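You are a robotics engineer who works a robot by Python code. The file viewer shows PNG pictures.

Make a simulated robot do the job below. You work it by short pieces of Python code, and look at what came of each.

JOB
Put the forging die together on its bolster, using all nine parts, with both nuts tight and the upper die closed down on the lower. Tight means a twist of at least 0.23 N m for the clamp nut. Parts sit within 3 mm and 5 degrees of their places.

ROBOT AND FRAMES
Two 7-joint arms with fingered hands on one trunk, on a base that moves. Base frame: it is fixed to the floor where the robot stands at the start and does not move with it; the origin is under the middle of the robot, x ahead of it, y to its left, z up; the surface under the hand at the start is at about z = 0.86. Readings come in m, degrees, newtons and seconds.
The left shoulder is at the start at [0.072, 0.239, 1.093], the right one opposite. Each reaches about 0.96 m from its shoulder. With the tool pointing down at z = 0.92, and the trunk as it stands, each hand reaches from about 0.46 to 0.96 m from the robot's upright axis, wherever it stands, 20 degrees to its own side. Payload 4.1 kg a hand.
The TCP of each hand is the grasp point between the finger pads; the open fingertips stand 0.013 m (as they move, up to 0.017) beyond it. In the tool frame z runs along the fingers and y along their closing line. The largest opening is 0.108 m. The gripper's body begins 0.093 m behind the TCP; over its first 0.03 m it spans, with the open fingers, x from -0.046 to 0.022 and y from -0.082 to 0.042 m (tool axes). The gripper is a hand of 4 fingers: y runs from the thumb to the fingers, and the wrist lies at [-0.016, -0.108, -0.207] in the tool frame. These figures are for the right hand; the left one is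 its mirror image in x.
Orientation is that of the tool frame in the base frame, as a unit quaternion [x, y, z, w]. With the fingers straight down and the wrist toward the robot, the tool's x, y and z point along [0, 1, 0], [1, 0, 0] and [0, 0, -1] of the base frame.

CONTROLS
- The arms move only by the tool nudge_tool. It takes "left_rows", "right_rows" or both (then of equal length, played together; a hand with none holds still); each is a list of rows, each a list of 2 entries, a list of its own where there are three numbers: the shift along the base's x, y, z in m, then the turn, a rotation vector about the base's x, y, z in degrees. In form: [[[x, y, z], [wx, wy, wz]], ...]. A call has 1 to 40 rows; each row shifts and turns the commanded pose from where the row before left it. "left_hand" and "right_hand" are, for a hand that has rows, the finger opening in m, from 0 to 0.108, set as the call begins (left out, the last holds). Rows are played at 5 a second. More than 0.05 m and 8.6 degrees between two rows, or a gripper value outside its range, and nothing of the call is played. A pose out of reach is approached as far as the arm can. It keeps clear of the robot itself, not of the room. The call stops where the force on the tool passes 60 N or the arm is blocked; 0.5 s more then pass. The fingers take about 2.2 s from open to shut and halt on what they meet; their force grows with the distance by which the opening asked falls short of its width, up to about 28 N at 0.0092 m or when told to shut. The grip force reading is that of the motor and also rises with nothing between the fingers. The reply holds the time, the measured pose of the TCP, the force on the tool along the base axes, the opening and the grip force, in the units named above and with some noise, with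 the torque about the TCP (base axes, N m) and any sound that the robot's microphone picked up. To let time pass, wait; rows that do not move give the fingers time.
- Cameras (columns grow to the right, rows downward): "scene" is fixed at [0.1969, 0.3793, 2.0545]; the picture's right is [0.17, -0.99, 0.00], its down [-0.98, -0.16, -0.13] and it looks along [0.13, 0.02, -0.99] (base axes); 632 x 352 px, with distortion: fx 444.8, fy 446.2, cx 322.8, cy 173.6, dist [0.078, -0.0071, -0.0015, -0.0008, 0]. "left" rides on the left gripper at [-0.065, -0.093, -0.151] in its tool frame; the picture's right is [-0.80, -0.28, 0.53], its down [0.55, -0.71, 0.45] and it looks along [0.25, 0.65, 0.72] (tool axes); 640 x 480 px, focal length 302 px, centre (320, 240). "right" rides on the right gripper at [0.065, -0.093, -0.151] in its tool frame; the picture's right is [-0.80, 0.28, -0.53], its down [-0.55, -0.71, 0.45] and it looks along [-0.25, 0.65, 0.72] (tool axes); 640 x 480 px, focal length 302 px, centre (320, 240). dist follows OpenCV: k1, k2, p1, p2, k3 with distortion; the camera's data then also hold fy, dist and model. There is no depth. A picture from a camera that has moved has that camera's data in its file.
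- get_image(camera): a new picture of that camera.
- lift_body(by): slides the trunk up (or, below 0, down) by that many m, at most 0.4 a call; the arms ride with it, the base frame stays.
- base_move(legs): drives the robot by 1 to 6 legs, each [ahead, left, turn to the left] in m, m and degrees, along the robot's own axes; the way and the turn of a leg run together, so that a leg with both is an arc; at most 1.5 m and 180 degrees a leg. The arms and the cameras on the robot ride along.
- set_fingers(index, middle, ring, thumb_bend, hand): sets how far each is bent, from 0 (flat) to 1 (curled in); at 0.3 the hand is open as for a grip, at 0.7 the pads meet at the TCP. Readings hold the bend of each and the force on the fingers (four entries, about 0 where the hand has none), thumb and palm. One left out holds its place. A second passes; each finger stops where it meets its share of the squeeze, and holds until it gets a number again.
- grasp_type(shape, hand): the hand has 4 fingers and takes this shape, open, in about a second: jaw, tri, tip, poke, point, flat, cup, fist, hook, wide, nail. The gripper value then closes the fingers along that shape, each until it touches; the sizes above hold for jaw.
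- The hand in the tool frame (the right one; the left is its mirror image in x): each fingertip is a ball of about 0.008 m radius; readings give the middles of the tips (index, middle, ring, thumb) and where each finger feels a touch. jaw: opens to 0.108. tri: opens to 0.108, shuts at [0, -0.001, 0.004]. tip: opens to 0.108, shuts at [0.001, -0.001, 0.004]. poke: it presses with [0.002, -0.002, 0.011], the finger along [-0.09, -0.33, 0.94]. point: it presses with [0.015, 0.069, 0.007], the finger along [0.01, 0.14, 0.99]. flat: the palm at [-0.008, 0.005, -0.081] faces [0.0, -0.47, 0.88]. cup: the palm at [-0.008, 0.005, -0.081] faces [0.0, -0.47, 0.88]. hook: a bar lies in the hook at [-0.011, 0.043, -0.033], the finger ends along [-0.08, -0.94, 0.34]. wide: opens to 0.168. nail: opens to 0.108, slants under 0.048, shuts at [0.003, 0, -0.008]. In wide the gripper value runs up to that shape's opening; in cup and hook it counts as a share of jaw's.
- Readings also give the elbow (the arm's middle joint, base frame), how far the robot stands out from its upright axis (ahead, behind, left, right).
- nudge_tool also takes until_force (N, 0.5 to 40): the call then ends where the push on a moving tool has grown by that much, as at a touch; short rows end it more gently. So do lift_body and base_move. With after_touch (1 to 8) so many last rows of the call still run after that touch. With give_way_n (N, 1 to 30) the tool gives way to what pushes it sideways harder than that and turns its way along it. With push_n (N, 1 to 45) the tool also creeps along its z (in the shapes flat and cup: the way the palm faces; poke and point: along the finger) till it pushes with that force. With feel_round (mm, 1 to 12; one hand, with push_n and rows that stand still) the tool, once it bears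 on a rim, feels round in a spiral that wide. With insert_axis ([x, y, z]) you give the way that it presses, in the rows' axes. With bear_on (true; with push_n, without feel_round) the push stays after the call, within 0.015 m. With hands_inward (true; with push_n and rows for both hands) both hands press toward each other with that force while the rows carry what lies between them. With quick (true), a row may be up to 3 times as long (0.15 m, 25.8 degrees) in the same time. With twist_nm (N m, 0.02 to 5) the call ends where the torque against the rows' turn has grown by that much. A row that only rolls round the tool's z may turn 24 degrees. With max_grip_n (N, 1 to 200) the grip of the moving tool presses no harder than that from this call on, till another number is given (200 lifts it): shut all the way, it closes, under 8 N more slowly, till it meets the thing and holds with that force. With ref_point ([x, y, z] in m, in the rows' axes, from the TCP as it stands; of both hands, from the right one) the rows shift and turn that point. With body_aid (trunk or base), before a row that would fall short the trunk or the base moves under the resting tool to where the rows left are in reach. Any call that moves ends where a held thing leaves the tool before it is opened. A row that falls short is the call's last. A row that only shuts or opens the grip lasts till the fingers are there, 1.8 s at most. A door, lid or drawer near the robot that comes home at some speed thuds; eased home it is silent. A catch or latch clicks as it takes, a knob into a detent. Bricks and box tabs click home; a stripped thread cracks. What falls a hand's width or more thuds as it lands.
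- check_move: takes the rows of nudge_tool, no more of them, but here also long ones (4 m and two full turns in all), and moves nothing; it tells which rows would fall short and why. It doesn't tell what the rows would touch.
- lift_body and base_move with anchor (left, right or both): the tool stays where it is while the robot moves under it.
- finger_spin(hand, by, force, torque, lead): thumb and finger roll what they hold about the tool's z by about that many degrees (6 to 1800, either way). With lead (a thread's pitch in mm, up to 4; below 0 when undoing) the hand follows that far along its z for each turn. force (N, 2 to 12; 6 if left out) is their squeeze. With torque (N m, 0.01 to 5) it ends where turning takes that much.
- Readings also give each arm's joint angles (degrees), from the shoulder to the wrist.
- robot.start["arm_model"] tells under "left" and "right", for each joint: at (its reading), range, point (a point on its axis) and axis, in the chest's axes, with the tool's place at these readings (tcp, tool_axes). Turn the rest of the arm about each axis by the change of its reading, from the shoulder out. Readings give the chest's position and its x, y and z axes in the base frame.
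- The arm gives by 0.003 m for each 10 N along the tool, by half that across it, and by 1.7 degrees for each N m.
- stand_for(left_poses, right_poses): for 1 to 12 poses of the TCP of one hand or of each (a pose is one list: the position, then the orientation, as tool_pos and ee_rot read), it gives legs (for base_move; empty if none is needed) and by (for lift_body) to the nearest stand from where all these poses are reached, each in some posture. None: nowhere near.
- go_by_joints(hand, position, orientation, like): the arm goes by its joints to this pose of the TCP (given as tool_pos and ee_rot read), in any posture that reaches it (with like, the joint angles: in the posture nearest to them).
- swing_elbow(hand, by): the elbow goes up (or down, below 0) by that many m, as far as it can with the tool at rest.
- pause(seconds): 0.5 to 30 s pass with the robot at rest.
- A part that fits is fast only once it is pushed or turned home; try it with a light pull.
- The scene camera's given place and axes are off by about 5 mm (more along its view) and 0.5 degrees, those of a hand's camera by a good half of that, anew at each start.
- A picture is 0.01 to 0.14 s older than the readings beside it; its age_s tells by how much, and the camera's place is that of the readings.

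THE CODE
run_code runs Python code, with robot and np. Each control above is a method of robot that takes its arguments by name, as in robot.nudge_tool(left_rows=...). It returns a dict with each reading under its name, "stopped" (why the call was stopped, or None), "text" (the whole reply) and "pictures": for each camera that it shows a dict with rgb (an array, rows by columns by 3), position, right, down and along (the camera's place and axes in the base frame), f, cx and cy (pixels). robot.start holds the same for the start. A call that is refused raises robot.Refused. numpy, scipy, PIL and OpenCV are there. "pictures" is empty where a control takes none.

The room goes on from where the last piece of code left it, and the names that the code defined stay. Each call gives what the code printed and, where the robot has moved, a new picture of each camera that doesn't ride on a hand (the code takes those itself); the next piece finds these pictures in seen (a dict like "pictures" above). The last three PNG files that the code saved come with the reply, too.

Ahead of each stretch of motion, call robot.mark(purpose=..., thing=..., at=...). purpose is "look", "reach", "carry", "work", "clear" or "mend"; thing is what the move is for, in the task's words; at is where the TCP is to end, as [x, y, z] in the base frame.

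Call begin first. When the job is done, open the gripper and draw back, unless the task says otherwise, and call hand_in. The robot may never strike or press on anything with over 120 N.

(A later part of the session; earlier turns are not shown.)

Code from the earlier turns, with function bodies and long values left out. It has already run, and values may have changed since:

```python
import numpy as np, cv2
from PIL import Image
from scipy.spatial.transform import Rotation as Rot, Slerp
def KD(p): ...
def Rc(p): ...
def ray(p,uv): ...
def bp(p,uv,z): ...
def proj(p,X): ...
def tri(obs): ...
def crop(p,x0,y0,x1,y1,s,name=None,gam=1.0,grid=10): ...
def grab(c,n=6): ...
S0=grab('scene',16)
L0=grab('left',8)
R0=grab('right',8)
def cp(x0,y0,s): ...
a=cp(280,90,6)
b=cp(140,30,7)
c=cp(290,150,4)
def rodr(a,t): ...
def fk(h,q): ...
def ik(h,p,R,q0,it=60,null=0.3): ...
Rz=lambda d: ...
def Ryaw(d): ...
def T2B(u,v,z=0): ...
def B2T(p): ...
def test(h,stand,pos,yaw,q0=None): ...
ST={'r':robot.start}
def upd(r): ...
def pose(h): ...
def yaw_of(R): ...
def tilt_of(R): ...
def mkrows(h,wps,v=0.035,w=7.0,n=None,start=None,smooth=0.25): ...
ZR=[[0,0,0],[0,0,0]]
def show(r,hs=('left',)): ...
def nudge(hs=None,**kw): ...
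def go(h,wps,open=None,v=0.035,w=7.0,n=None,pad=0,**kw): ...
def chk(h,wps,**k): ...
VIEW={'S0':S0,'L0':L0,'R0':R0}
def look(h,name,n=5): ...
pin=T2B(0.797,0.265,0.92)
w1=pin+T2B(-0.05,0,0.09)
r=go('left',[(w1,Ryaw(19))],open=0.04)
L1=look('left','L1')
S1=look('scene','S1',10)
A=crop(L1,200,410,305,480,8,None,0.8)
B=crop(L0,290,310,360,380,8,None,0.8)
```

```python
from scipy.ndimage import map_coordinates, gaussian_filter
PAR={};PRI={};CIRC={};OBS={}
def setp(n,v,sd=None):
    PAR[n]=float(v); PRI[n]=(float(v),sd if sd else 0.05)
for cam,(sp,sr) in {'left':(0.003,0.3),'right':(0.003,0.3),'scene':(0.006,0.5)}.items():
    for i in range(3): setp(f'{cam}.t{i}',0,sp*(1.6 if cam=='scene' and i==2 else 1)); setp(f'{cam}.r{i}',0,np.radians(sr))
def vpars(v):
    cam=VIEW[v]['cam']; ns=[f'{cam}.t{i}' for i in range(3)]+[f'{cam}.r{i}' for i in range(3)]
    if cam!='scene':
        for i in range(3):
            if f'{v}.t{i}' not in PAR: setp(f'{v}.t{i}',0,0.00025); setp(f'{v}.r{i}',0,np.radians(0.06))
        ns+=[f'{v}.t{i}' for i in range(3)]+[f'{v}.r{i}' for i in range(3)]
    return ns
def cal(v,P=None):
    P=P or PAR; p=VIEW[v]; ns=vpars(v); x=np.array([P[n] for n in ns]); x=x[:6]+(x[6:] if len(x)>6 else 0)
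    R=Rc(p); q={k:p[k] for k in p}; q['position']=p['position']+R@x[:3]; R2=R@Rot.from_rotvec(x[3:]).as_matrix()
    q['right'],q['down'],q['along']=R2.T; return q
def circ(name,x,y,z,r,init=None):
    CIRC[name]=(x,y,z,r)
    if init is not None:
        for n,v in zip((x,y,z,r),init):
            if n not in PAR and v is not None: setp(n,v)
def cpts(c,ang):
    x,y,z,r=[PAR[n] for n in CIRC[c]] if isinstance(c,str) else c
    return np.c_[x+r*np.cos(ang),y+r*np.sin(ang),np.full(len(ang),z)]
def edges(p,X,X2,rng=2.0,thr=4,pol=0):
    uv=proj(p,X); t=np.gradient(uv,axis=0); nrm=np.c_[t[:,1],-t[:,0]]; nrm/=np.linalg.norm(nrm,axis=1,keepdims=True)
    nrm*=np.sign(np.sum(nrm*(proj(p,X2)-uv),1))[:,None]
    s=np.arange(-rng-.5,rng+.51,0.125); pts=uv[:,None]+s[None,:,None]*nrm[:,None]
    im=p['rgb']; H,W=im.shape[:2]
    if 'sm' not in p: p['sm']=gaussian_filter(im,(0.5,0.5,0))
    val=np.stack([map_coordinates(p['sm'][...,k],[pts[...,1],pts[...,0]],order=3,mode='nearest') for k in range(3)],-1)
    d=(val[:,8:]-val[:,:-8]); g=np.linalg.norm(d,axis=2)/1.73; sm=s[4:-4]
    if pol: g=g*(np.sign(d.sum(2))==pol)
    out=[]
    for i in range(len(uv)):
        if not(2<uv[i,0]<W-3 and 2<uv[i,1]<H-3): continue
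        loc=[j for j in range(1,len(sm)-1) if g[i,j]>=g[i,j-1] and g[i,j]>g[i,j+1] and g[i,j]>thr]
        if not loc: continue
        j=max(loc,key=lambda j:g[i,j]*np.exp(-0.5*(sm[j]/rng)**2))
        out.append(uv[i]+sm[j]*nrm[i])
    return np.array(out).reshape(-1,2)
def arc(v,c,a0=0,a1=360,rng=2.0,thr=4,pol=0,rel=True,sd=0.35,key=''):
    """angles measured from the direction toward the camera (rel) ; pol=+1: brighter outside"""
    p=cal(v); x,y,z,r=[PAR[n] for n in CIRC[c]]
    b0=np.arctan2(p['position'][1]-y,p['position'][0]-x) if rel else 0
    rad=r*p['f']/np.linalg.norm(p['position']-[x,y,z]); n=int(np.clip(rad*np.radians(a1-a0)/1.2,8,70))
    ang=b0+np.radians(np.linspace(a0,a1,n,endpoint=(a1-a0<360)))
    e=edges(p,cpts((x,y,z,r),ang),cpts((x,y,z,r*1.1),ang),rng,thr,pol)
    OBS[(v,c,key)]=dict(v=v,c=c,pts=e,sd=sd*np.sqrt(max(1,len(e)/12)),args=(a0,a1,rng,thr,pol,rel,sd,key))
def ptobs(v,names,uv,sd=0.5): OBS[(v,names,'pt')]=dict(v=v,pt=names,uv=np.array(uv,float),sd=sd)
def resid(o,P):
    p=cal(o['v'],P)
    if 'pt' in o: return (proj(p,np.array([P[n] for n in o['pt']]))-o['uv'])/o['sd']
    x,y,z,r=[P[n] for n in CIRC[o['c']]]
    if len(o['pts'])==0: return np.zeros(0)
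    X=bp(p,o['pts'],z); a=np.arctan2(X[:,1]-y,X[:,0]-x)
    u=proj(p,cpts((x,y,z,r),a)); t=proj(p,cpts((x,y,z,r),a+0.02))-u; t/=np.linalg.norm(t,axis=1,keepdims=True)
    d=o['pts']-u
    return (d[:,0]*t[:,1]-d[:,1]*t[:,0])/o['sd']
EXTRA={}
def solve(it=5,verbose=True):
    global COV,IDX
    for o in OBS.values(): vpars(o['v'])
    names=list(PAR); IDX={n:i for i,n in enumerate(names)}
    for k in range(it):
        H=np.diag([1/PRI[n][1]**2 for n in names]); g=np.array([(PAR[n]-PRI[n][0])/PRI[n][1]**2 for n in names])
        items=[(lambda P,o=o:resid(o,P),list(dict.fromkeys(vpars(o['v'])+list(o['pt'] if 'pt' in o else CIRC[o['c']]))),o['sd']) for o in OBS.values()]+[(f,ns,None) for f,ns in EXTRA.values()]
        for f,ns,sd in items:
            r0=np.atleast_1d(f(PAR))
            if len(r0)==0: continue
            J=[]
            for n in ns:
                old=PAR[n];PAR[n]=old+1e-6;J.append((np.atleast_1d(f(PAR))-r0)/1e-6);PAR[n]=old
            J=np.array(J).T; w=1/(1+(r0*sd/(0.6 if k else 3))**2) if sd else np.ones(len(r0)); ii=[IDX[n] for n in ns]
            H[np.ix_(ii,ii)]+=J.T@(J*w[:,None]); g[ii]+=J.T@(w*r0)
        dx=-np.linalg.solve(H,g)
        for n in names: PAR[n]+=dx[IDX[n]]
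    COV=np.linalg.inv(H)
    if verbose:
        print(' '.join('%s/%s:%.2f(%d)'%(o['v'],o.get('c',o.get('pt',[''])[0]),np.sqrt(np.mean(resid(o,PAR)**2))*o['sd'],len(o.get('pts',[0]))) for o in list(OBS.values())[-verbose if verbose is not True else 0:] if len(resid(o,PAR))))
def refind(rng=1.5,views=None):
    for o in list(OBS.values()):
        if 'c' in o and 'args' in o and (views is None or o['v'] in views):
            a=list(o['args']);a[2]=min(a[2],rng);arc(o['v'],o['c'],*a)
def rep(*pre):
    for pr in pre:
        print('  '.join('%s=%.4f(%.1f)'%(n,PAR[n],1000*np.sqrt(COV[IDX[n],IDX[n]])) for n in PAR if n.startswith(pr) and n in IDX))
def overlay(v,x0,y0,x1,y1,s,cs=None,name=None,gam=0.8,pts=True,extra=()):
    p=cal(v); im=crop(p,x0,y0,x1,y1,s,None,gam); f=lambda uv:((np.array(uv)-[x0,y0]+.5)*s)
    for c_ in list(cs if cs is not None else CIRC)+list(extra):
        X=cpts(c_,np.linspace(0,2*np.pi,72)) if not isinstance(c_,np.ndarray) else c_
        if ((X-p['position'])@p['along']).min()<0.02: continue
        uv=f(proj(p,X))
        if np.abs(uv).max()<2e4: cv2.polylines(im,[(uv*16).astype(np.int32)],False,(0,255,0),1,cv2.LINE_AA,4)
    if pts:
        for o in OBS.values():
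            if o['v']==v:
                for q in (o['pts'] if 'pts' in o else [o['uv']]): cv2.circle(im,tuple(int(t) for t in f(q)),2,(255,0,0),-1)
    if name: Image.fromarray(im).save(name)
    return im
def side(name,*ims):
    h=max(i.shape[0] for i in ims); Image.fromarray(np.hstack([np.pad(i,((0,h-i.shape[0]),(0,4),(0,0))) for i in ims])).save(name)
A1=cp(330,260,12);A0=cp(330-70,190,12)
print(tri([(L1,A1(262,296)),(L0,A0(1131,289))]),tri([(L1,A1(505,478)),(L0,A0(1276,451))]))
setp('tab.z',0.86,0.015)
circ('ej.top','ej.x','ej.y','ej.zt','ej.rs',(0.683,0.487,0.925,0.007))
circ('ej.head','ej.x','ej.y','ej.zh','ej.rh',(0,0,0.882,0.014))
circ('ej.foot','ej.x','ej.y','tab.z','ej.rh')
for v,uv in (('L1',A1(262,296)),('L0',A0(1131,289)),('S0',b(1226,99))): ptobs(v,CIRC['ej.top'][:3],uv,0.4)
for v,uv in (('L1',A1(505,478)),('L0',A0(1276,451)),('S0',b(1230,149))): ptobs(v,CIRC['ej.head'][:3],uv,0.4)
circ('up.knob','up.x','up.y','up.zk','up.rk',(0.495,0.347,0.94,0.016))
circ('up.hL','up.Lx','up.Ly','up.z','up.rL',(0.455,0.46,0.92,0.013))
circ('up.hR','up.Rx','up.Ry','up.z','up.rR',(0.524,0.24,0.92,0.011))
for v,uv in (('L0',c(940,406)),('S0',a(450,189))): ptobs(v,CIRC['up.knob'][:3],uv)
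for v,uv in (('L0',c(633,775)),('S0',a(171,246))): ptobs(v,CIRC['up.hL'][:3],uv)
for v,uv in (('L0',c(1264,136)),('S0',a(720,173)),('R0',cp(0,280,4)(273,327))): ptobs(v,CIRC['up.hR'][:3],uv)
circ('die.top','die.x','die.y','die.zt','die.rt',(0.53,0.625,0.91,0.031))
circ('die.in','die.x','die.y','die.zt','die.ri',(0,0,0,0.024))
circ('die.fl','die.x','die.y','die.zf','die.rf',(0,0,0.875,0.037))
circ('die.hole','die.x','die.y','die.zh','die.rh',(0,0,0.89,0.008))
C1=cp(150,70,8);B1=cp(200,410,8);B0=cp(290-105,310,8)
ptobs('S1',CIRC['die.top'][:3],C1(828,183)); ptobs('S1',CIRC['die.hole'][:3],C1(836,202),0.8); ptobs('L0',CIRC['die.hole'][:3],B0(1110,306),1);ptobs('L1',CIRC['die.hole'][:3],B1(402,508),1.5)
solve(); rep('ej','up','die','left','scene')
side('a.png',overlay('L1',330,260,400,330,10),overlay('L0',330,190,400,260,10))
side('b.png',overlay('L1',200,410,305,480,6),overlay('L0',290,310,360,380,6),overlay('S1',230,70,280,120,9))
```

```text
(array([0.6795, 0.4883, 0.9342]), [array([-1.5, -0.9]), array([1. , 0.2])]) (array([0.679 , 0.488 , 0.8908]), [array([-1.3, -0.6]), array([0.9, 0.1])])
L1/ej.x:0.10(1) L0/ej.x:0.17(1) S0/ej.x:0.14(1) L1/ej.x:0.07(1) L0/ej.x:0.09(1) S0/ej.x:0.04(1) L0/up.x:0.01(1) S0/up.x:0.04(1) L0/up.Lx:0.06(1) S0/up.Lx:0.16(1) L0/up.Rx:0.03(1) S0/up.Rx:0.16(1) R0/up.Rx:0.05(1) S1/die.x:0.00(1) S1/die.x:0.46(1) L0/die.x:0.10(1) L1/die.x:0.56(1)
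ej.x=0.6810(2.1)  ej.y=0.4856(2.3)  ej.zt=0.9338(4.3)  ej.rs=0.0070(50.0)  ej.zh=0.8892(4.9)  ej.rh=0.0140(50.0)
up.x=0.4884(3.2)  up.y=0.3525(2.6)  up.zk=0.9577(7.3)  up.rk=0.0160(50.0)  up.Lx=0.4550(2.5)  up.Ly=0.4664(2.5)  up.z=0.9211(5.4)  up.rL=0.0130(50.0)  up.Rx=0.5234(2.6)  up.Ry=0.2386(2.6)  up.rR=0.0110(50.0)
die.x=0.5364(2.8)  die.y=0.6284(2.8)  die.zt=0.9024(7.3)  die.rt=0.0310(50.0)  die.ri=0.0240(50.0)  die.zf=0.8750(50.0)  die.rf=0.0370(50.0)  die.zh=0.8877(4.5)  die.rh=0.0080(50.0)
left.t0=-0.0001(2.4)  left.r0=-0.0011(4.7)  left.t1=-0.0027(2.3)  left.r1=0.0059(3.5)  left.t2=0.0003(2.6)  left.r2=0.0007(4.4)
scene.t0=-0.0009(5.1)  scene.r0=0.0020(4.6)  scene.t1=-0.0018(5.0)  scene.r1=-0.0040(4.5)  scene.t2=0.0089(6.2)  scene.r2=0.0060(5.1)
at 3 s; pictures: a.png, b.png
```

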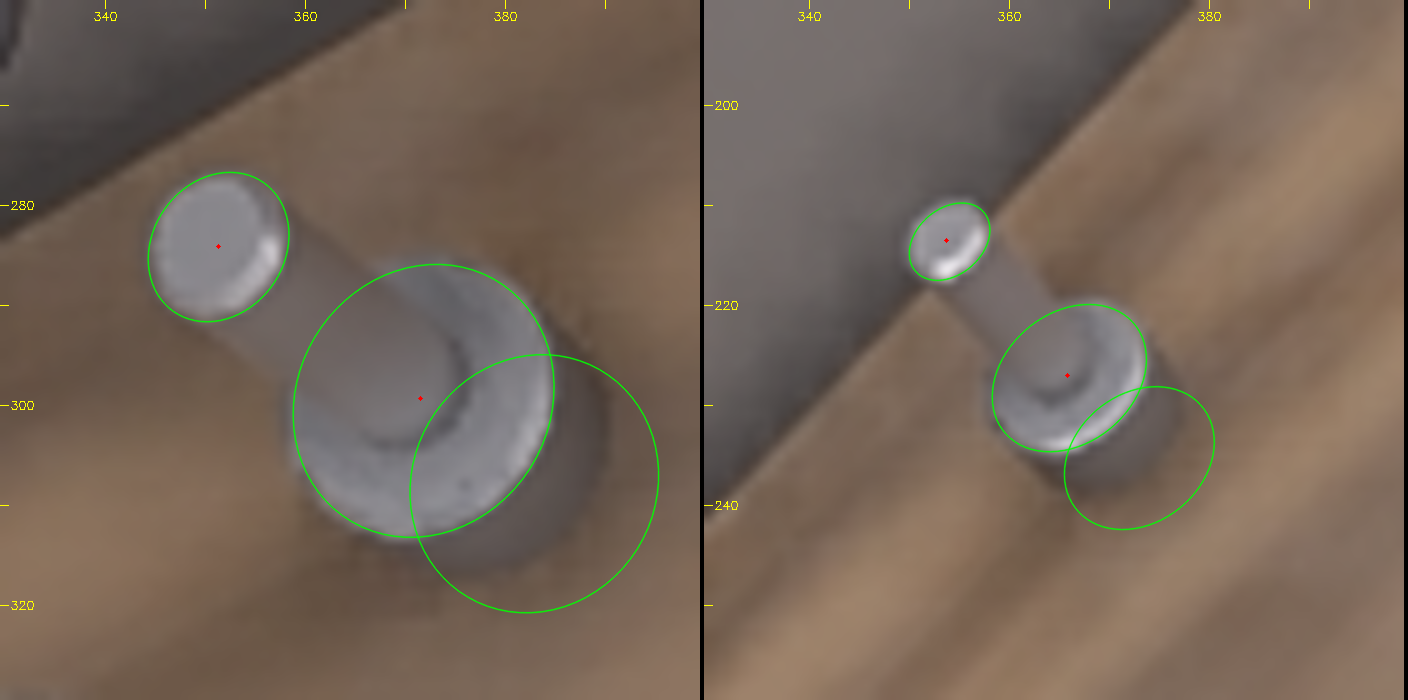

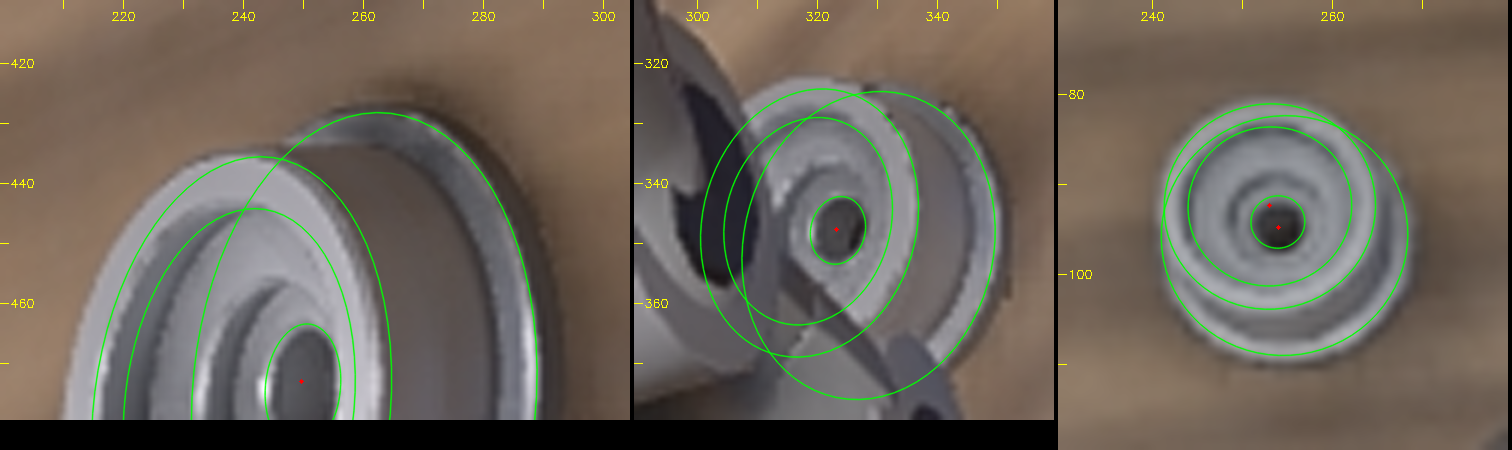

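```python
PAR['tab.z']=0.875; PAR['die.zt']=0.9055; PAR['die.rt']=0.0318; PAR['die.ri']=0.0255
for v in ('L1','L0'):
    arc(v,'ej.top',0,360,1.2); arc(v,'ej.head',-130,130,1.2)
    for k in [k for k in OBS if k[0]==v and k[2]=='pt' and k[1][0]=='ej.x']: del OBS[k]
arc('L1','ej.foot',-60,60,1.5,2.5)
arc('S1','die.top',0,360,1.0,pol=-1); arc('S1','die.fl',-80,80,1.0,pol=-1); arc('S1','die.in',0,360,1.0,pol=1)
arc('L1','die.top',0,360,2.5,pol=-1); arc('L1','die.fl',-90,90,2,pol=-1); arc('L1','die.in',0,360,2.5,pol=1)
for v in ('L0','S0'):
    arc(v,'up.hR',0,360,1.5); arc(v,'up.knob',0,360,1.5)
arc('R0','up.hR',0,360,1.5); arc('L0','up.hL',0,360,1.5)
del OBS[('S1',CIRC['die.top'][:3],'pt')]
solve(); refind(1.2); solve(); rep('tab','ej','up','die','left','scene')
p=cal('L1'); tp=p['tcp']+p['tips']@p['Rt'].T
im=overlay('L1',270,230,400,380,7,['ej.top','ej.head','ej.foot'])
for t in tp:
    uv=(proj(p,t)-[270,230]+.5)*7; cv2.circle(im,tuple(uv.astype(int)),int(7*0.008*302/np.linalg.norm(t-p['position'])),(0,255,255),1)
side('a.png',im)
side('b.png',overlay('L1',200,410,305,480,6),overlay('L0',290,310,360,380,6),overlay('S1',230,70,280,120,9))
print('wall',[B2T(bp(p,uv,PAR['tab.z'])) for uv in [(639,103),(400,241.5),(98,419)]],'pin',B2T([PAR['ej.x'],PAR['ej.y'],0]))
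Lt=dict(p); Lt['position']=p['Rt'].T@(p['position']-p['tcp'])
for k in ['right','down','along']: Lt[k]=p['Rt'].T@p[k]
for uv in [(240,186),(280,211),(307,243),(320,260),(291,203),(315,233)]:
    d=ray(Lt,uv)[0]; t=(-0.009-Lt['position'][0])/d[0]; print(uv,Lt['position']+t*d)
```

```text
S0/ej.x:0.23(1) S0/ej.x:0.10(1) L0/up.x:0.21(1) S0/up.x:0.12(1) L0/up.Lx:0.08(1) S0/up.Lx:0.17(1) L0/up.Rx:0.38(1) S0/up.Rx:0.16(1) R0/up.Rx:0.11(1) S1/die.x:0.09(1) L0/die.x:0.22(1) L1/die.x:0.94(1) L1/ej.top:0.26(37) L1/ej.head:0.31(51) L0/ej.top:0.22(23) L0/ej.head:0.33(31) L1/ej.foot:0.31(22) S1/die.top:0.15(60) S1/die.fl:0.16(30) S1/die.in:0.23(47) L1/die.top:0.66(36) L1/die.fl:0.36(39) L1/die.in:0.81(36) L0/up.hR:0.63(39) L0/up.knob:0.46(61) S0/up.hR:0.17(21) S0/up.knob:0.22(33) R0/up.hR:0.34(37) L0/up.hL:0.35(53)
S0/ej.x:0.26(1) S0/ej.x:0.13(1) L0/up.x:0.23(1) S0/up.x:0.14(1) L0/up.Lx:0.11(1) S0/up.Lx:0.19(1) L0/up.Rx:0.47(1) S0/up.Rx:0.13(1) R0/up.Rx:0.07(1) S1/die.x:0.07(1) L0/die.x:0.16(1) L1/die.x:0.72(1) L1/ej.top:0.30(37) L1/ej.head:0.29(52) L0/ej.top:0.20(22) L0/ej.head:0.31(32) L1/ej.foot:0.29(23) S1/die.top:0.14(60) S1/die.fl:0.17(31) S1/die.in:0.21(49) L1/die.top:0.42(34) L1/die.fl:0.31(39) L1/die.in:0.86(33) L0/up.hR:0.48(37) L0/up.knob:0.42(61) S0/up.hR:0.21(21) S0/up.knob:0.20(31) R0/up.hR:0.32(36) L0/up.hL:0.32(53)
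tab.z=0.8691(4.0)
ej.x=0.6810(1.9)  ej.y=0.4871(2.0)  ej.zt=0.9301(3.4)  ej.rs=0.0067(0.1)  ej.zh=0.8854(3.7)  ej.rh=0.0145(0.2)
up.x=0.4868(2.3)  up.y=0.3537(2.1)  up.zk=0.9575(4.6)  up.rk=0.0151(0.2)  up.Lx=0.4540(2.2)  up.Ly=0.4676(2.1)  up.z=0.9170(4.2)  up.rL=0.0134(0.2)  up.Rx=0.5227(2.4)  up.Ry=0.2387(2.4)  up.rR=0.0107(0.1)
die.x=0.5341(2.1)  die.y=0.6296(2.0)  die.zt=0.9056(3.2)  die.rt=0.0316(0.2)  die.ri=0.0258(0.2)  die.zf=0.8728(3.4)  die.rf=0.0375(0.3)  die.zh=0.8860(3.7)  die.rh=0.0080(50.0)
left.t0=-0.0000(2.2)  left.r0=-0.0059(3.4)  left.t1=-0.0023(2.2)  left.r1=0.0066(2.8)  left.t2=0.0005(2.3)  left.r2=0.0005(3.4)
scene.t0=-0.0013(4.9)  scene.r0=0.0012(4.2)  scene.t1=-0.0014(4.6)  scene.r1=-0.0053(4.1)  scene.t2=0.0075(5.5)  scene.r2=0.0066(3.9)
wall [array([ 0.8426, -0.0259,  0.8691]), array([0.8456, 0.2147, 0.8691]), array([0.8483, 0.7657, 0.8691])] pin [0.7936 0.2668 0.    ]
(240, 186) [-0.009   0.0368 -0.0739]
(280, 211) [-0.009   0.0452 -0.0385]
(307, 243) [-0.009   0.0322 -0.0149]
(320, 260) [-0.009   0.0236 -0.0038]
(291, 203) [-0.009   0.0706 -0.0176]
(315, 233) [-0.009   0.0558  0.0067]
at 3 s; pictures: a.png, b.png
```

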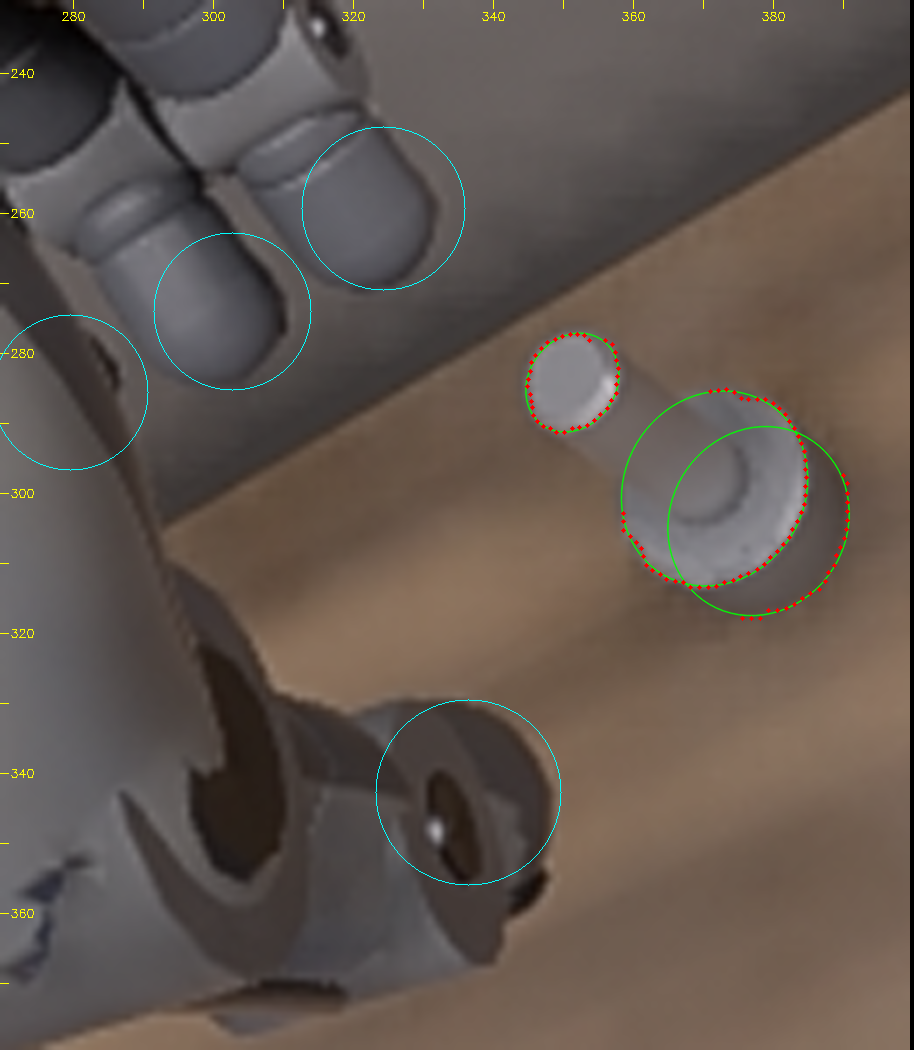

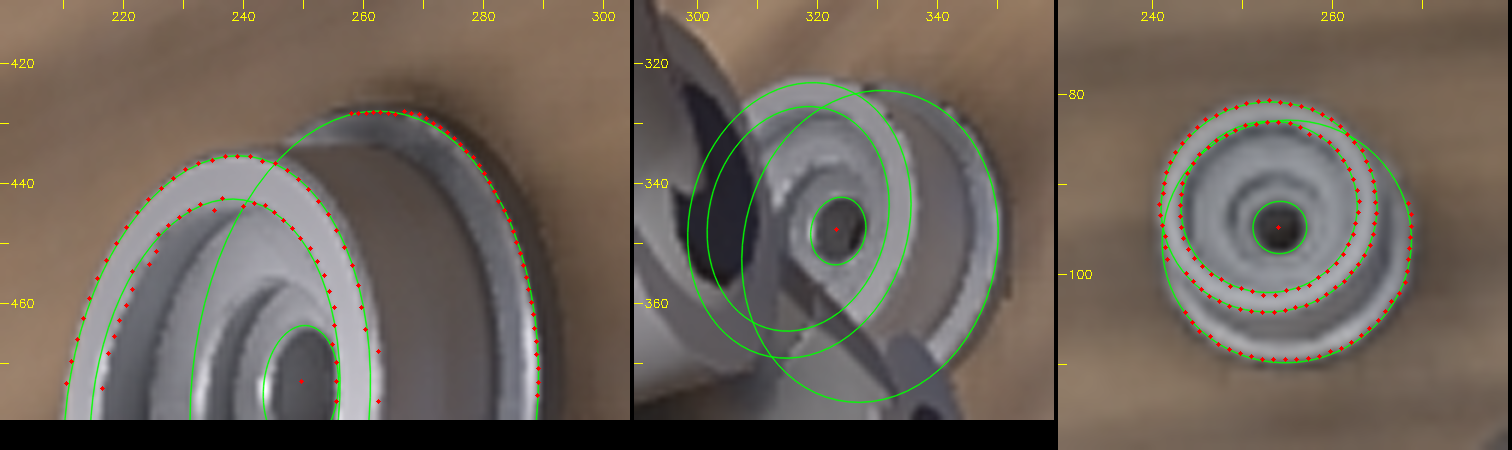

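```python
pin=np.array([PAR['ej.x'],PAR['ej.y'],0.916])
r=go('left',[(pin+T2B(-0.008,0,0.040),Ryaw(19))],open=0.032,v=0.025,pad=1)
L2=look('left','L2')
side('a.png',overlay('L2',270,230,420,380,7,['ej.top','ej.head','ej.foot']))
side('b.png',overlay('L2',0,0,640,480,2))
```

```text
t 4.2 stopped: None
left pos [0.6695, 0.4844, 0.9556] yaw 18.96 tilt [-0.16 -0.03] F [0.6, 0.3, 0.0] M [0.02, 0.03, 0.0] open 0.0326 grip 0.0
   ff [0.0, 0.0, 0.0, 0.0, 0.0, 0.1] tips [[-0.0094, 0.0235, 0.0044], [0.0103, 0.0235, 0.0052], [0.0274, 0.0229, 0.0], [0.0024, -0.0241, 0.0029]] 
   q [43.4, 75.2, -29.9, 106.3, 56.3, -81.1, 54.7] elbow [0.2535, 0.582, 1.0619]
  | left joints allow a turn about the tool's z of: [120.0, -150.0]
at 4 s; pictures: scene, a.png, b.png
```

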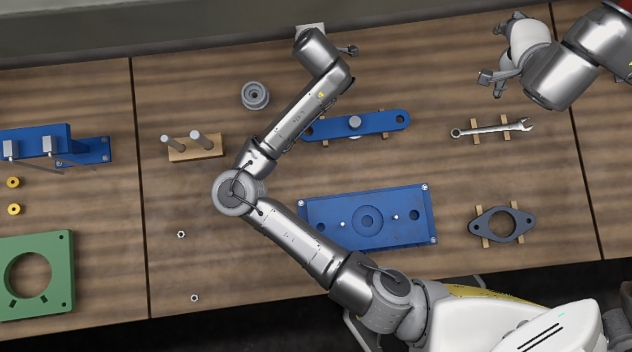

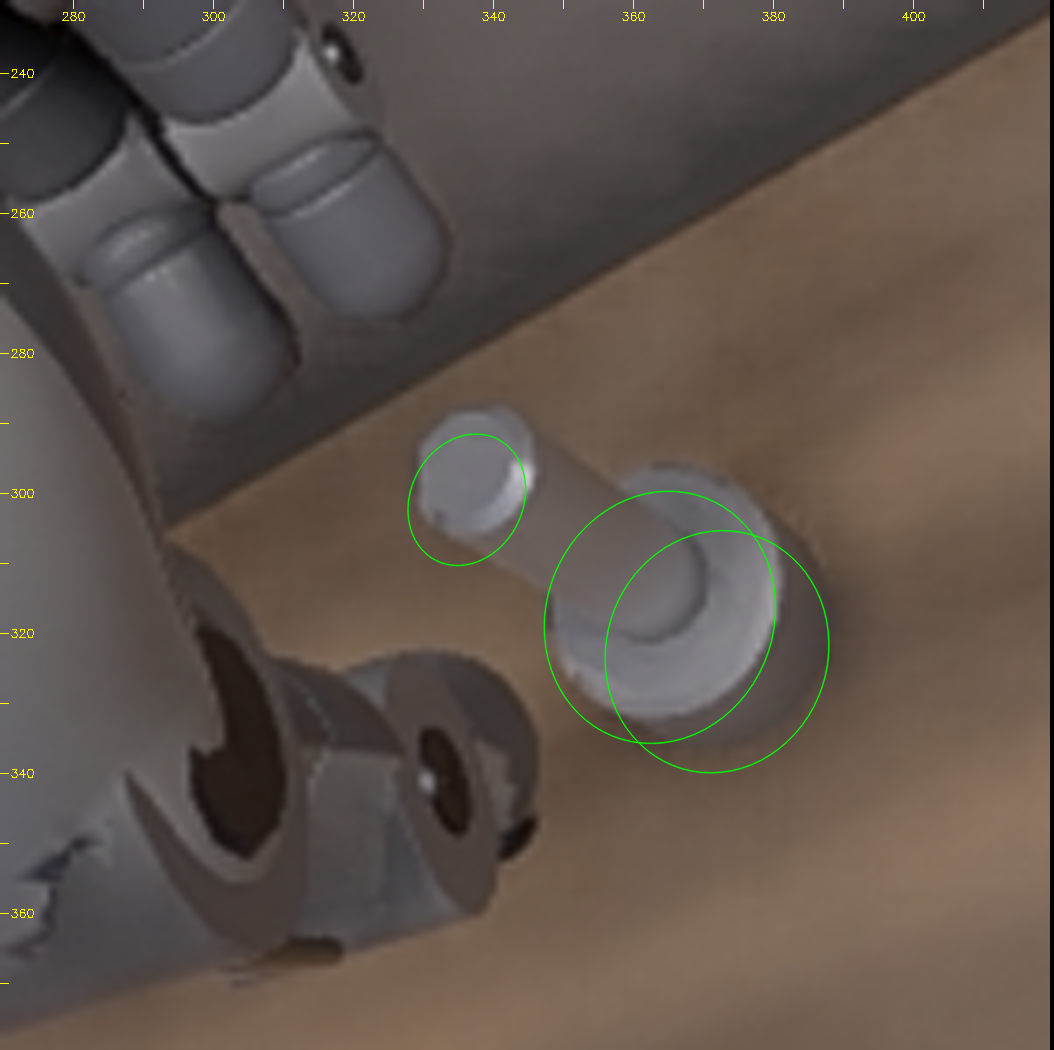

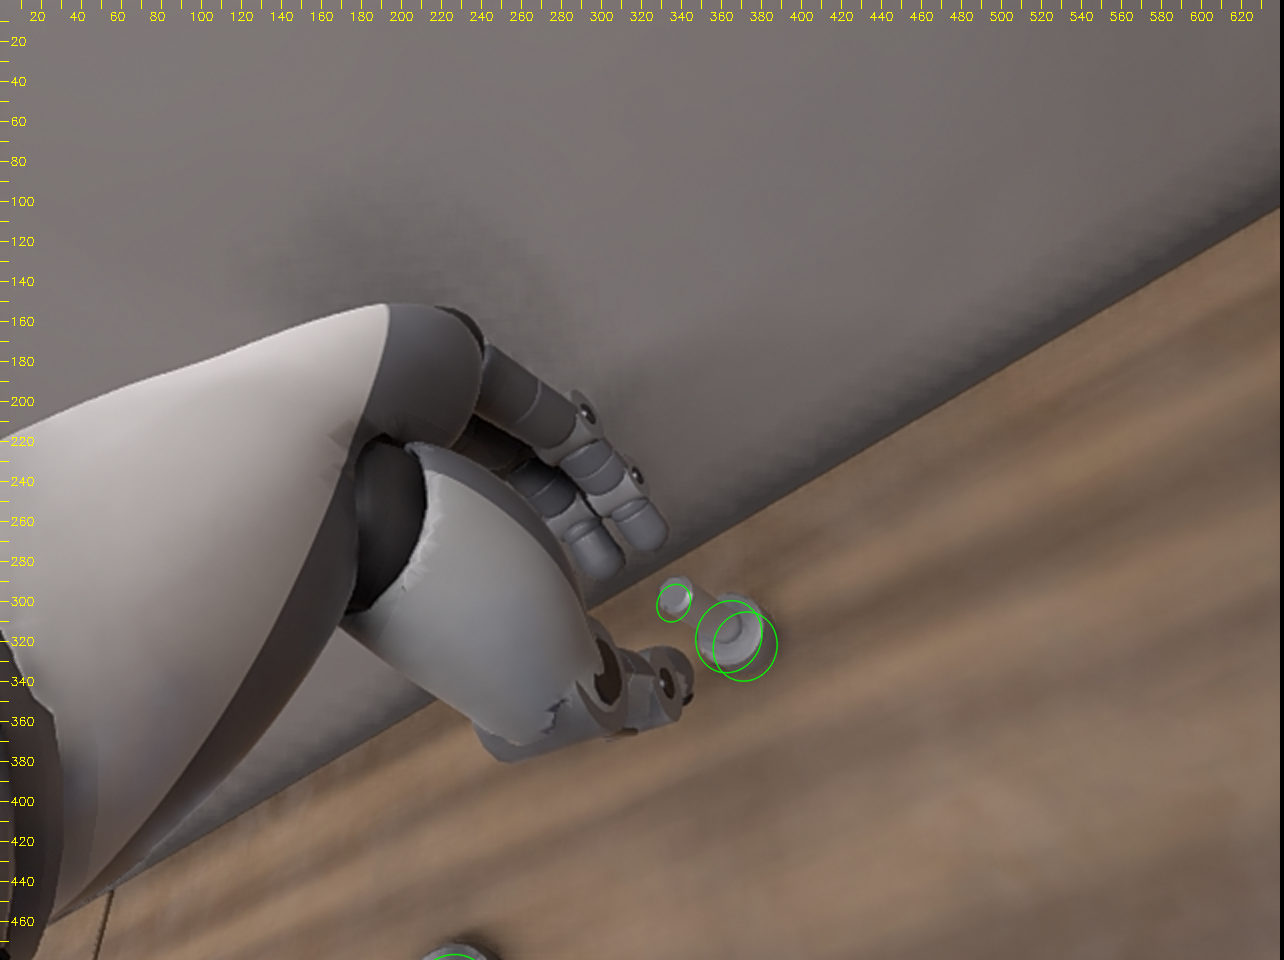

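```python
def tcp_of(p):
    h=p['cam']; q=VIEW['L0' if h=='left' else 'R0']
    Rtc=q['Rt'].T@Rc(q); t=q['Rt'].T@(q['position']-q['tcp'])
    R=Rc(p)@Rtc.T; return p['position']-R@t,R
for v in ('L0','L1','L2'):
    p=VIEW[v]; t,R=tcp_of(p); print(v,p['tcp'],t,yaw_of(R).round(2),tilt_of(R).round(2),p['sd'],p['age_s'])
for i in range(3):
    p=robot.get_image(camera='left')['pictures']['left']; p['cam']='left'; print(tcp_of(p)[0],p['age_s'],np.abs(p['rgb']-L2['rgb']).mean())
r=robot.check_move(left_rows=[ZR]); print(r.keys(),r['text'])
print(ST['r']['text'])
```

```text
L0 [0.4515 0.5018 1.1343] [0.4515 0.5018 1.1343] 0.0 [ 0. -0.] [0. 0. 0.] 0.031
L1 [0.6384 0.4702 1.0086] [0.6351 0.471  1.0095] 18.98 [-0.1   0.05] [0. 0. 0.] 0.042
L2 [0.6695 0.4844 0.9556] [0.6702 0.4837 0.9563] 18.97 [-0.18 -0.01] [0. 0. 0.] 0.026
[0.6702 0.4837 0.9563] 0.026 8.187292100694444
[0.6702 0.4837 0.9563] 0.026 7.924008029513889
[0.6702 0.4837 0.9563] 0.026 5.730450737847223
dict_keys(['stopped', 'text', 'every row is in reach', 'left fingertips at the last pose, as now bent (base frame)', 'pictures']) every row is in reach
left fingertips at the last pose, as now bent (base frame): [[0.695, 0.484, 0.953], [0.69, 0.502, 0.952], [0.684, 0.518, 0.957], [0.647, 0.479, 0.954]]
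t: 4.2
left_tool_pos: [0.6695, 0.4844, 0.9556]
left_ee_rot: [0.581, 0.814, -0.001, -0.001]
left_wrist_force: [0.6, 0.3, 0.0]
left_moment: [0.02, 0.03, 0.0]
left_opening: 0.0326
left_grasp_force: 0.0
left_shape: jaw
left_bend: [0.58, 0.58, 0.58, 0.57]
left_finger forces: [0.0, 0.0, 0.0, 0.0, 0.0, 0.1]
left_fingertips: [[-0.0094, 0.0235, 0.0044], [0.0103, 0.0235, 0.0052], [0.0274, 0.0229, 0.0], [0.0024, -0.0241, 0.0029]]
left_joint angles: [43.4, 75.2, -29.9, 106.3, 56.3, -81.1, 54.7]
left_elbow: [0.2535, 0.582, 1.0619]
right_tool_pos: [0.5749, 0.1103, 1.2174]
right_ee_rot: [0.707, 0.707, -0.001, 0.0]
right_wrist_force: [-0.1, -0.4, 0.4]
right_moment: [-0.01, 0.02, 0.0]
right_opening: 0.1078
right_grasp_force: 0.0
right_shape: jaw
right_bend: [0.3, 0.3, 0.3, 0.3]
right_finger forces: [0.0, 0.0, 0.1, 0.0, 0.0, 0.1]
right_fingertips: [[0.0088, 0.0609, 0.0044], [-0.0105, 0.0622, 0.003], [-0.0274, 0.0622, -0.0004], [-0.0069, -0.0608, 0.0015]]
right_joint angles: [117.7, 28.7, -60.2, 72.1, -101.6, 101.0, -113.2]
right_elbow: [0.419, -0.2206, 1.3222]
left joints allow a turn about the tool's z of: [120.0, -150.0]
trunk travel left (down, up): [-0.6, 0.34]
robot x, y, heading: [-0.003, 0.001, -0.0]
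stands out: [0.73, 0.289, 0.661, 0.307]
chest position: [0.0042, 0.0017, 1.0941]
chest axes: [[1.0, 0.0, -0.0041], [0.0, 1.0, -0.0021], [0.0041, 0.0021, 1.0]]
at 4 s; pictures: scene
```

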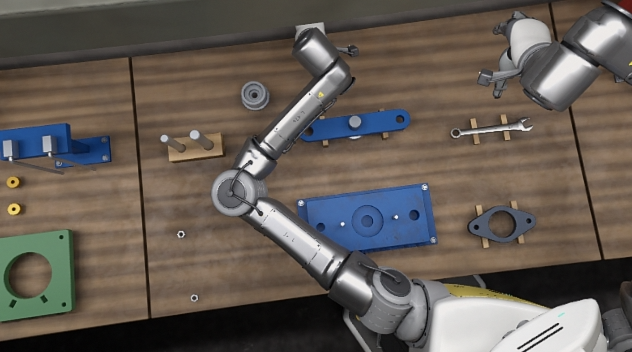

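```python
def settle(s=0.6,hs=('left',),quiet=False):
    r=upd(robot.pause(seconds=s))
    if not quiet:
        for h in hs: print('settled',r['t'],h,r[h+'_tool_pos'],r[h+'_wrist_force'])
    return r
def look(h,name,n=5):
    p=grab(h,n); VIEW[name]=p
    if h!='scene':
        p['tcp'],p['Rt']=tcp_of(p); p['tips']=np.array(ST['r'][h+'_fingertips'])
        print(name,'tcp',p['tcp'],'vs reading (mm)',((p['tcp']-pose(h)[0])*1000).round(1),'sd',p['sd'])
    return p
settle(0.5); La=look('left','L2a',3); settle(0.5); L2b=look('left','L2b')
side('a.png',*[overlay(v,320,280,395,345,7,['ej.top','ej.head','ej.foot']) for v in ('L2','L2a','L2b')])
```

```text
settled 4.7 left [0.6696, 0.4845, 0.9556] [0.3, -0.8, -0.7]
L2a tcp [0.6702 0.4838 0.9563] vs reading (mm) [ 0.6 -0.7  0.7] sd [0. 0. 0.]
settled 5.2 left [0.6696, 0.4845, 0.9557] [-0.6, 0.4, 0.2]
L2b tcp [0.6702 0.4838 0.9564] vs reading (mm) [ 0.6 -0.7  0.7] sd [0. 0. 0.]
at 5 s; pictures: scene, a.png
```

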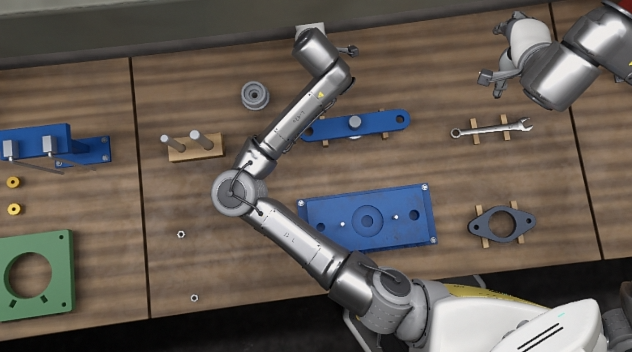

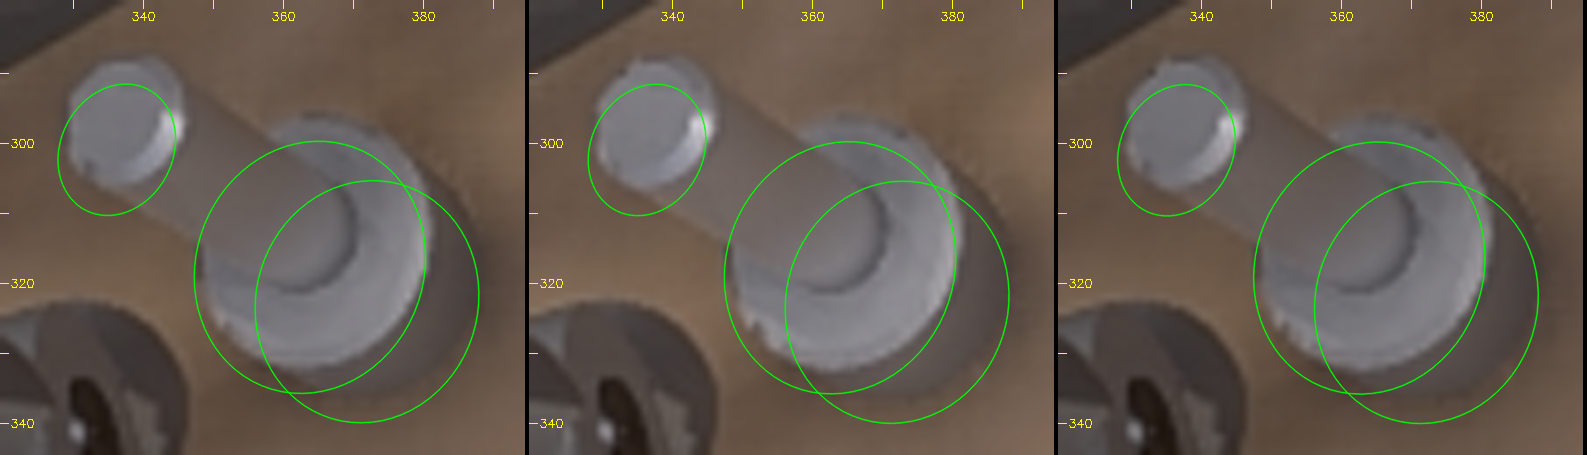

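```python
p=VIEW['L2b']; pp,RR=pose('left')
CAMT={'left':(RR.T@(p['position']-pp),RR.T@Rc(p))}
print(CAMT)
pr=robot.get_image(camera='right')['pictures']['right']; pp,RR=pose('right'); CAMT['right']=(RR.T@(pr['position']-pp),RR.T@Rc(pr)); print(CAMT['right'])
def tcp_of(p):
    t,Rtc=CAMT[p['cam']]; R=Rc(p)@Rtc.T; return p['position']-R@t,R
for v in VIEW:
    if VIEW[v]['cam']!='scene': VIEW[v]['tcp'],VIEW[v]['Rt']=tcp_of(VIEW[v]); print(v,VIEW[v]['tcp'])
A2=cp(270,230,7)
ptobs('L2b',CIRC['ej.top'][:3],A2(477,472),0.3); ptobs('L2b',CIRC['ej.head'][:3],A2(666,590),0.3)
solve(verbose=False)
for k in [k for k in OBS if k[0]=='L2b']: del OBS[k]
arc('L2b','ej.top',0,360,1.5); arc('L2b','ej.head',-130,130,1.5); arc('L2b','ej.foot',-60,60,1.5,2.5)
solve(verbose=False);refind();solve(); rep('tab','ej','up','die','left','scene','L0','L1','L2')
side('a.png',overlay('L2b',320,280,395,345,8,['ej.top','ej.head','ej.foot']),overlay('L1',330,260,400,330,8),overlay('L0',340,200,390,250,8))
```

```text
{'left': (array([-0.0659, -0.0923, -0.1511]), array([[-0.7987,  0.5482,  0.2479],
       [-0.2834, -0.7062,  0.6488],
       [ 0.5307,  0.4479,  0.7195]]))}
(array([ 0.0667, -0.0929, -0.1505]), array([[-0.7978, -0.5489, -0.2495],
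       [ 0.2833, -0.7066,  0.6484],
       [-0.5322,  0.4466,  0.7192]]))
L0 [0.4512 0.5026 1.1336]
R0 [0.575  0.1104 1.217 ]
L1 [0.6345 0.4717 1.0087]
L2 [0.6696 0.4844 0.9556]
L2a [0.6696 0.4845 0.9556]
L2b [0.6696 0.4845 0.9557]
S0/ej.x:0.21(1) S0/ej.x:0.07(1) L0/up.x:0.22(1) S0/up.x:0.17(1) L0/up.Lx:0.11(1) S0/up.Lx:0.16(1) L0/up.Rx:0.58(1) S0/up.Rx:0.10(1) R0/up.Rx:0.08(1) S1/die.x:0.08(1) L0/die.x:0.15(1) L1/die.x:0.79(1) L1/ej.top:0.30(36) L1/ej.head:0.30(52) L0/ej.top:0.20(22) L0/ej.head:0.34(32) L1/ej.foot:0.30(23) S1/die.top:0.14(59) S1/die.fl:0.18(31) S1/die.in:0.23(49) L1/die.top:0.15(34) L1/die.fl:0.34(39) L1/die.in:0.34(26) L0/up.hR:0.26(36) L0/up.knob:0.45(61) S0/up.hR:0.24(21) S0/up.knob:0.21(31) R0/up.hR:0.32(36) L0/up.hL:0.33(54) L2b/ej.top:0.34(49) L2b/ej.head:0.42(65) L2b/ej.foot:0.43(26)
tab.z=0.8677(3.5)
ej.x=0.6823(1.8)  ej.y=0.4867(1.9)  ej.zt=0.9290(3.1)  ej.rs=0.0068(0.1)  ej.zh=0.8841(3.3)  ej.rh=0.0146(0.1)
up.x=0.4869(2.2)  up.y=0.3526(2.0)  up.zk=0.9558(4.5)  up.rk=0.0152(0.2)  up.Lx=0.4537(2.0)  up.Ly=0.4672(2.0)  up.z=0.9161(4.1)  up.rL=0.0135(0.2)  up.Rx=0.5229(2.3)  up.Ry=0.2372(2.4)  up.rR=0.0107(0.1)
die.x=0.5347(2.0)  die.y=0.6300(2.0)  die.zt=0.9041(3.1)  die.rt=0.0317(0.2)  die.ri=0.0260(0.2)  die.zf=0.8710(3.2)  die.rf=0.0378(0.3)  die.zh=0.8841(3.5)  die.rh=0.0080(50.0)
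left.t0=-0.0001(2.2)  left.r0=-0.0014(2.9)  left.t1=-0.0008(2.1)  left.r1=0.0073(2.4)  left.t2=-0.0007(2.3)  left.r2=-0.0014(3.0)
scene.t0=-0.0005(4.9)  scene.r0=0.0017(4.2)  scene.t1=-0.0001(4.6)  scene.r1=-0.0054(4.1)  scene.t2=0.0030(5.3)  scene.r2=0.0071(3.7)
L0.t0=0.0000(0.2)  L0.r0=-0.0010(1.0)  L0.t1=0.0001(0.2)  L0.r1=0.0005(1.0)  L0.t2=0.0000(0.2)  L0.r2=0.0004(1.0)
L1.t0=0.0001(0.2)  L1.r0=0.0026(0.8)  L1.t1=-0.0005(0.2)  L1.r1=0.0003(0.8)  L1.t2=0.0001(0.2)  L1.r2=-0.0006(1.0)
L2.t0=0.0000(0.2)  L2.r0=0.0000(1.0)  L2.t1=0.0000(0.2)  L2.r1=0.0000(1.0)  L2.t2=0.0000(0.2)  L2.r2=0.0000(1.0)  L2a.t0=0.0000(0.2)  L2a.r0=0.0000(1.0)  L2a.t1=0.0000(0.2)  L2a.r1=0.0000(1.0)  L2a.t2=0.0000(0.2)  L2a.r2=0.0000(1.0)  L2b.t0=-0.0001(0.2)  L2b.r0=-0.0017(0.9)  L2b.t1=0.0004(0.2)  L2b.r1=-0.0005(0.9)  L2b.t2=-0.0001(0.2)  L2b.r2=0.0002(1.0)
at 5 s; pictures: a.png
```

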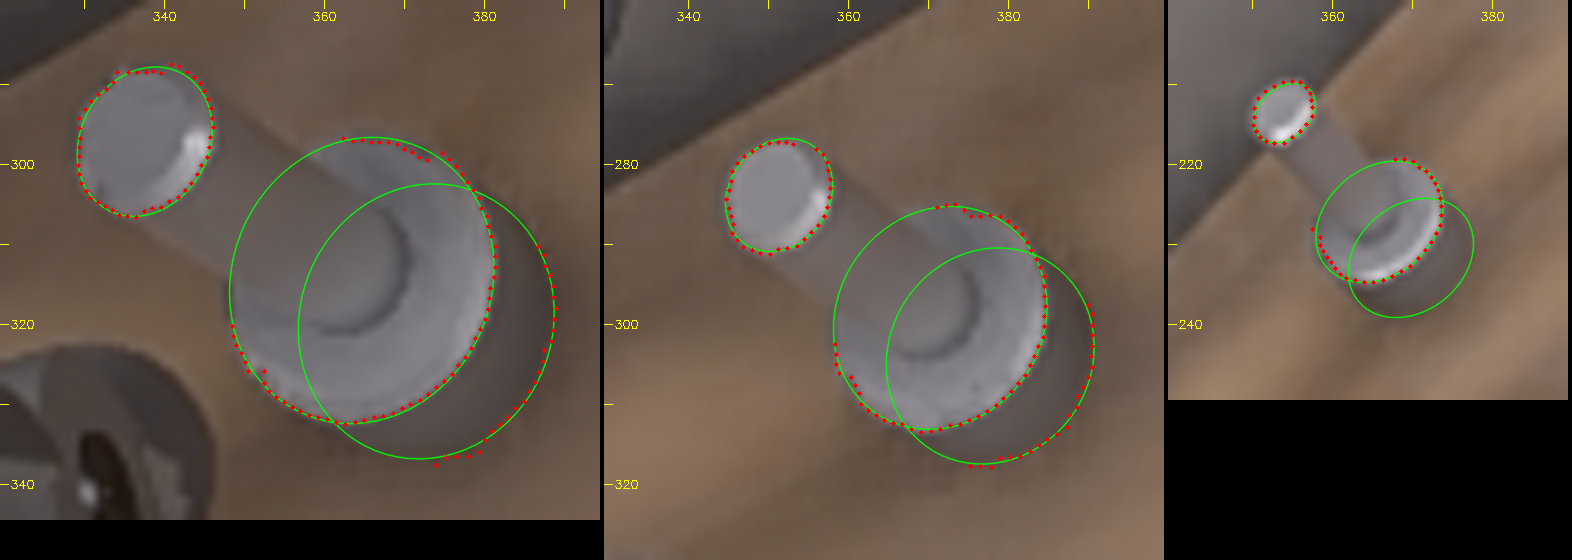

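```python
for i in range(3): PRI[f'L1.t{i}']=(0,0.0012)
solve(verbose=False); rep('tab','ej','left','L1')
R=Ryaw(19)
pin=np.array([PAR['ej.x'],PAR['ej.y'],PAR['ej.zt']-0.014]); tgt=pin-R@[0.0005,0.002,0]
r=go('left',[(tgt+[0,0,0.022],R),(tgt,R)],v=0.012,until_force=3,pad=1)
print(tgt)
L3=look('left','L3')
side('a.png',overlay('L3',270,230,420,380,7,['ej.top','ej.head','ej.foot']))
```

```text
tab.z=0.8672(3.5)
ej.x=0.6837(1.9)  ej.y=0.4882(1.9)  ej.zt=0.9286(3.1)  ej.rs=0.0068(0.1)  ej.zh=0.8837(3.4)  ej.rh=0.0146(0.1)
left.t0=-0.0011(2.2)  left.r0=-0.0026(2.9)  left.t1=-0.0009(2.2)  left.r1=0.0066(2.4)  left.t2=0.0003(2.3)  left.r2=-0.0012(3.0)
L1.t0=0.0004(0.5)  L1.r0=0.0004(1.0)  L1.t1=-0.0022(0.5)  L1.r1=-0.0000(1.0)  L1.t2=0.0000(0.9)  L1.r2=-0.0003(1.0)
t 7.5 stopped: None
left pos [0.6822, 0.4883, 0.9147] yaw 18.96 tilt [-0.09  0.07] F [0.5, -0.4, 0.2] M [-0.01, -0.03, -0.02] open 0.0326 grip 0.1
   ff [0.0, 0.0, 0.1, 0.0, 0.0, 0.1] tips [[-0.0094, 0.0235, 0.0044], [0.0103, 0.0235, 0.0052], [0.0274, 0.0229, 0.0], [0.0024, -0.0241, 0.0029]] 
   q [41.3, 72.3, -31.8, 103.4, 52.5, -77.5, 54.3] elbow [0.2583, 0.5731, 1.0388]
  | left joints allow a turn about the tool's z of: [120.0, -140.0]
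[0.682  0.4871 0.9146]
L3 tcp [0.6823 0.4873 0.9144] vs reading (mm) [ 0.1 -1.  -0.3] sd [0. 0. 0.]
at 7 s; pictures: scene, a.png
```

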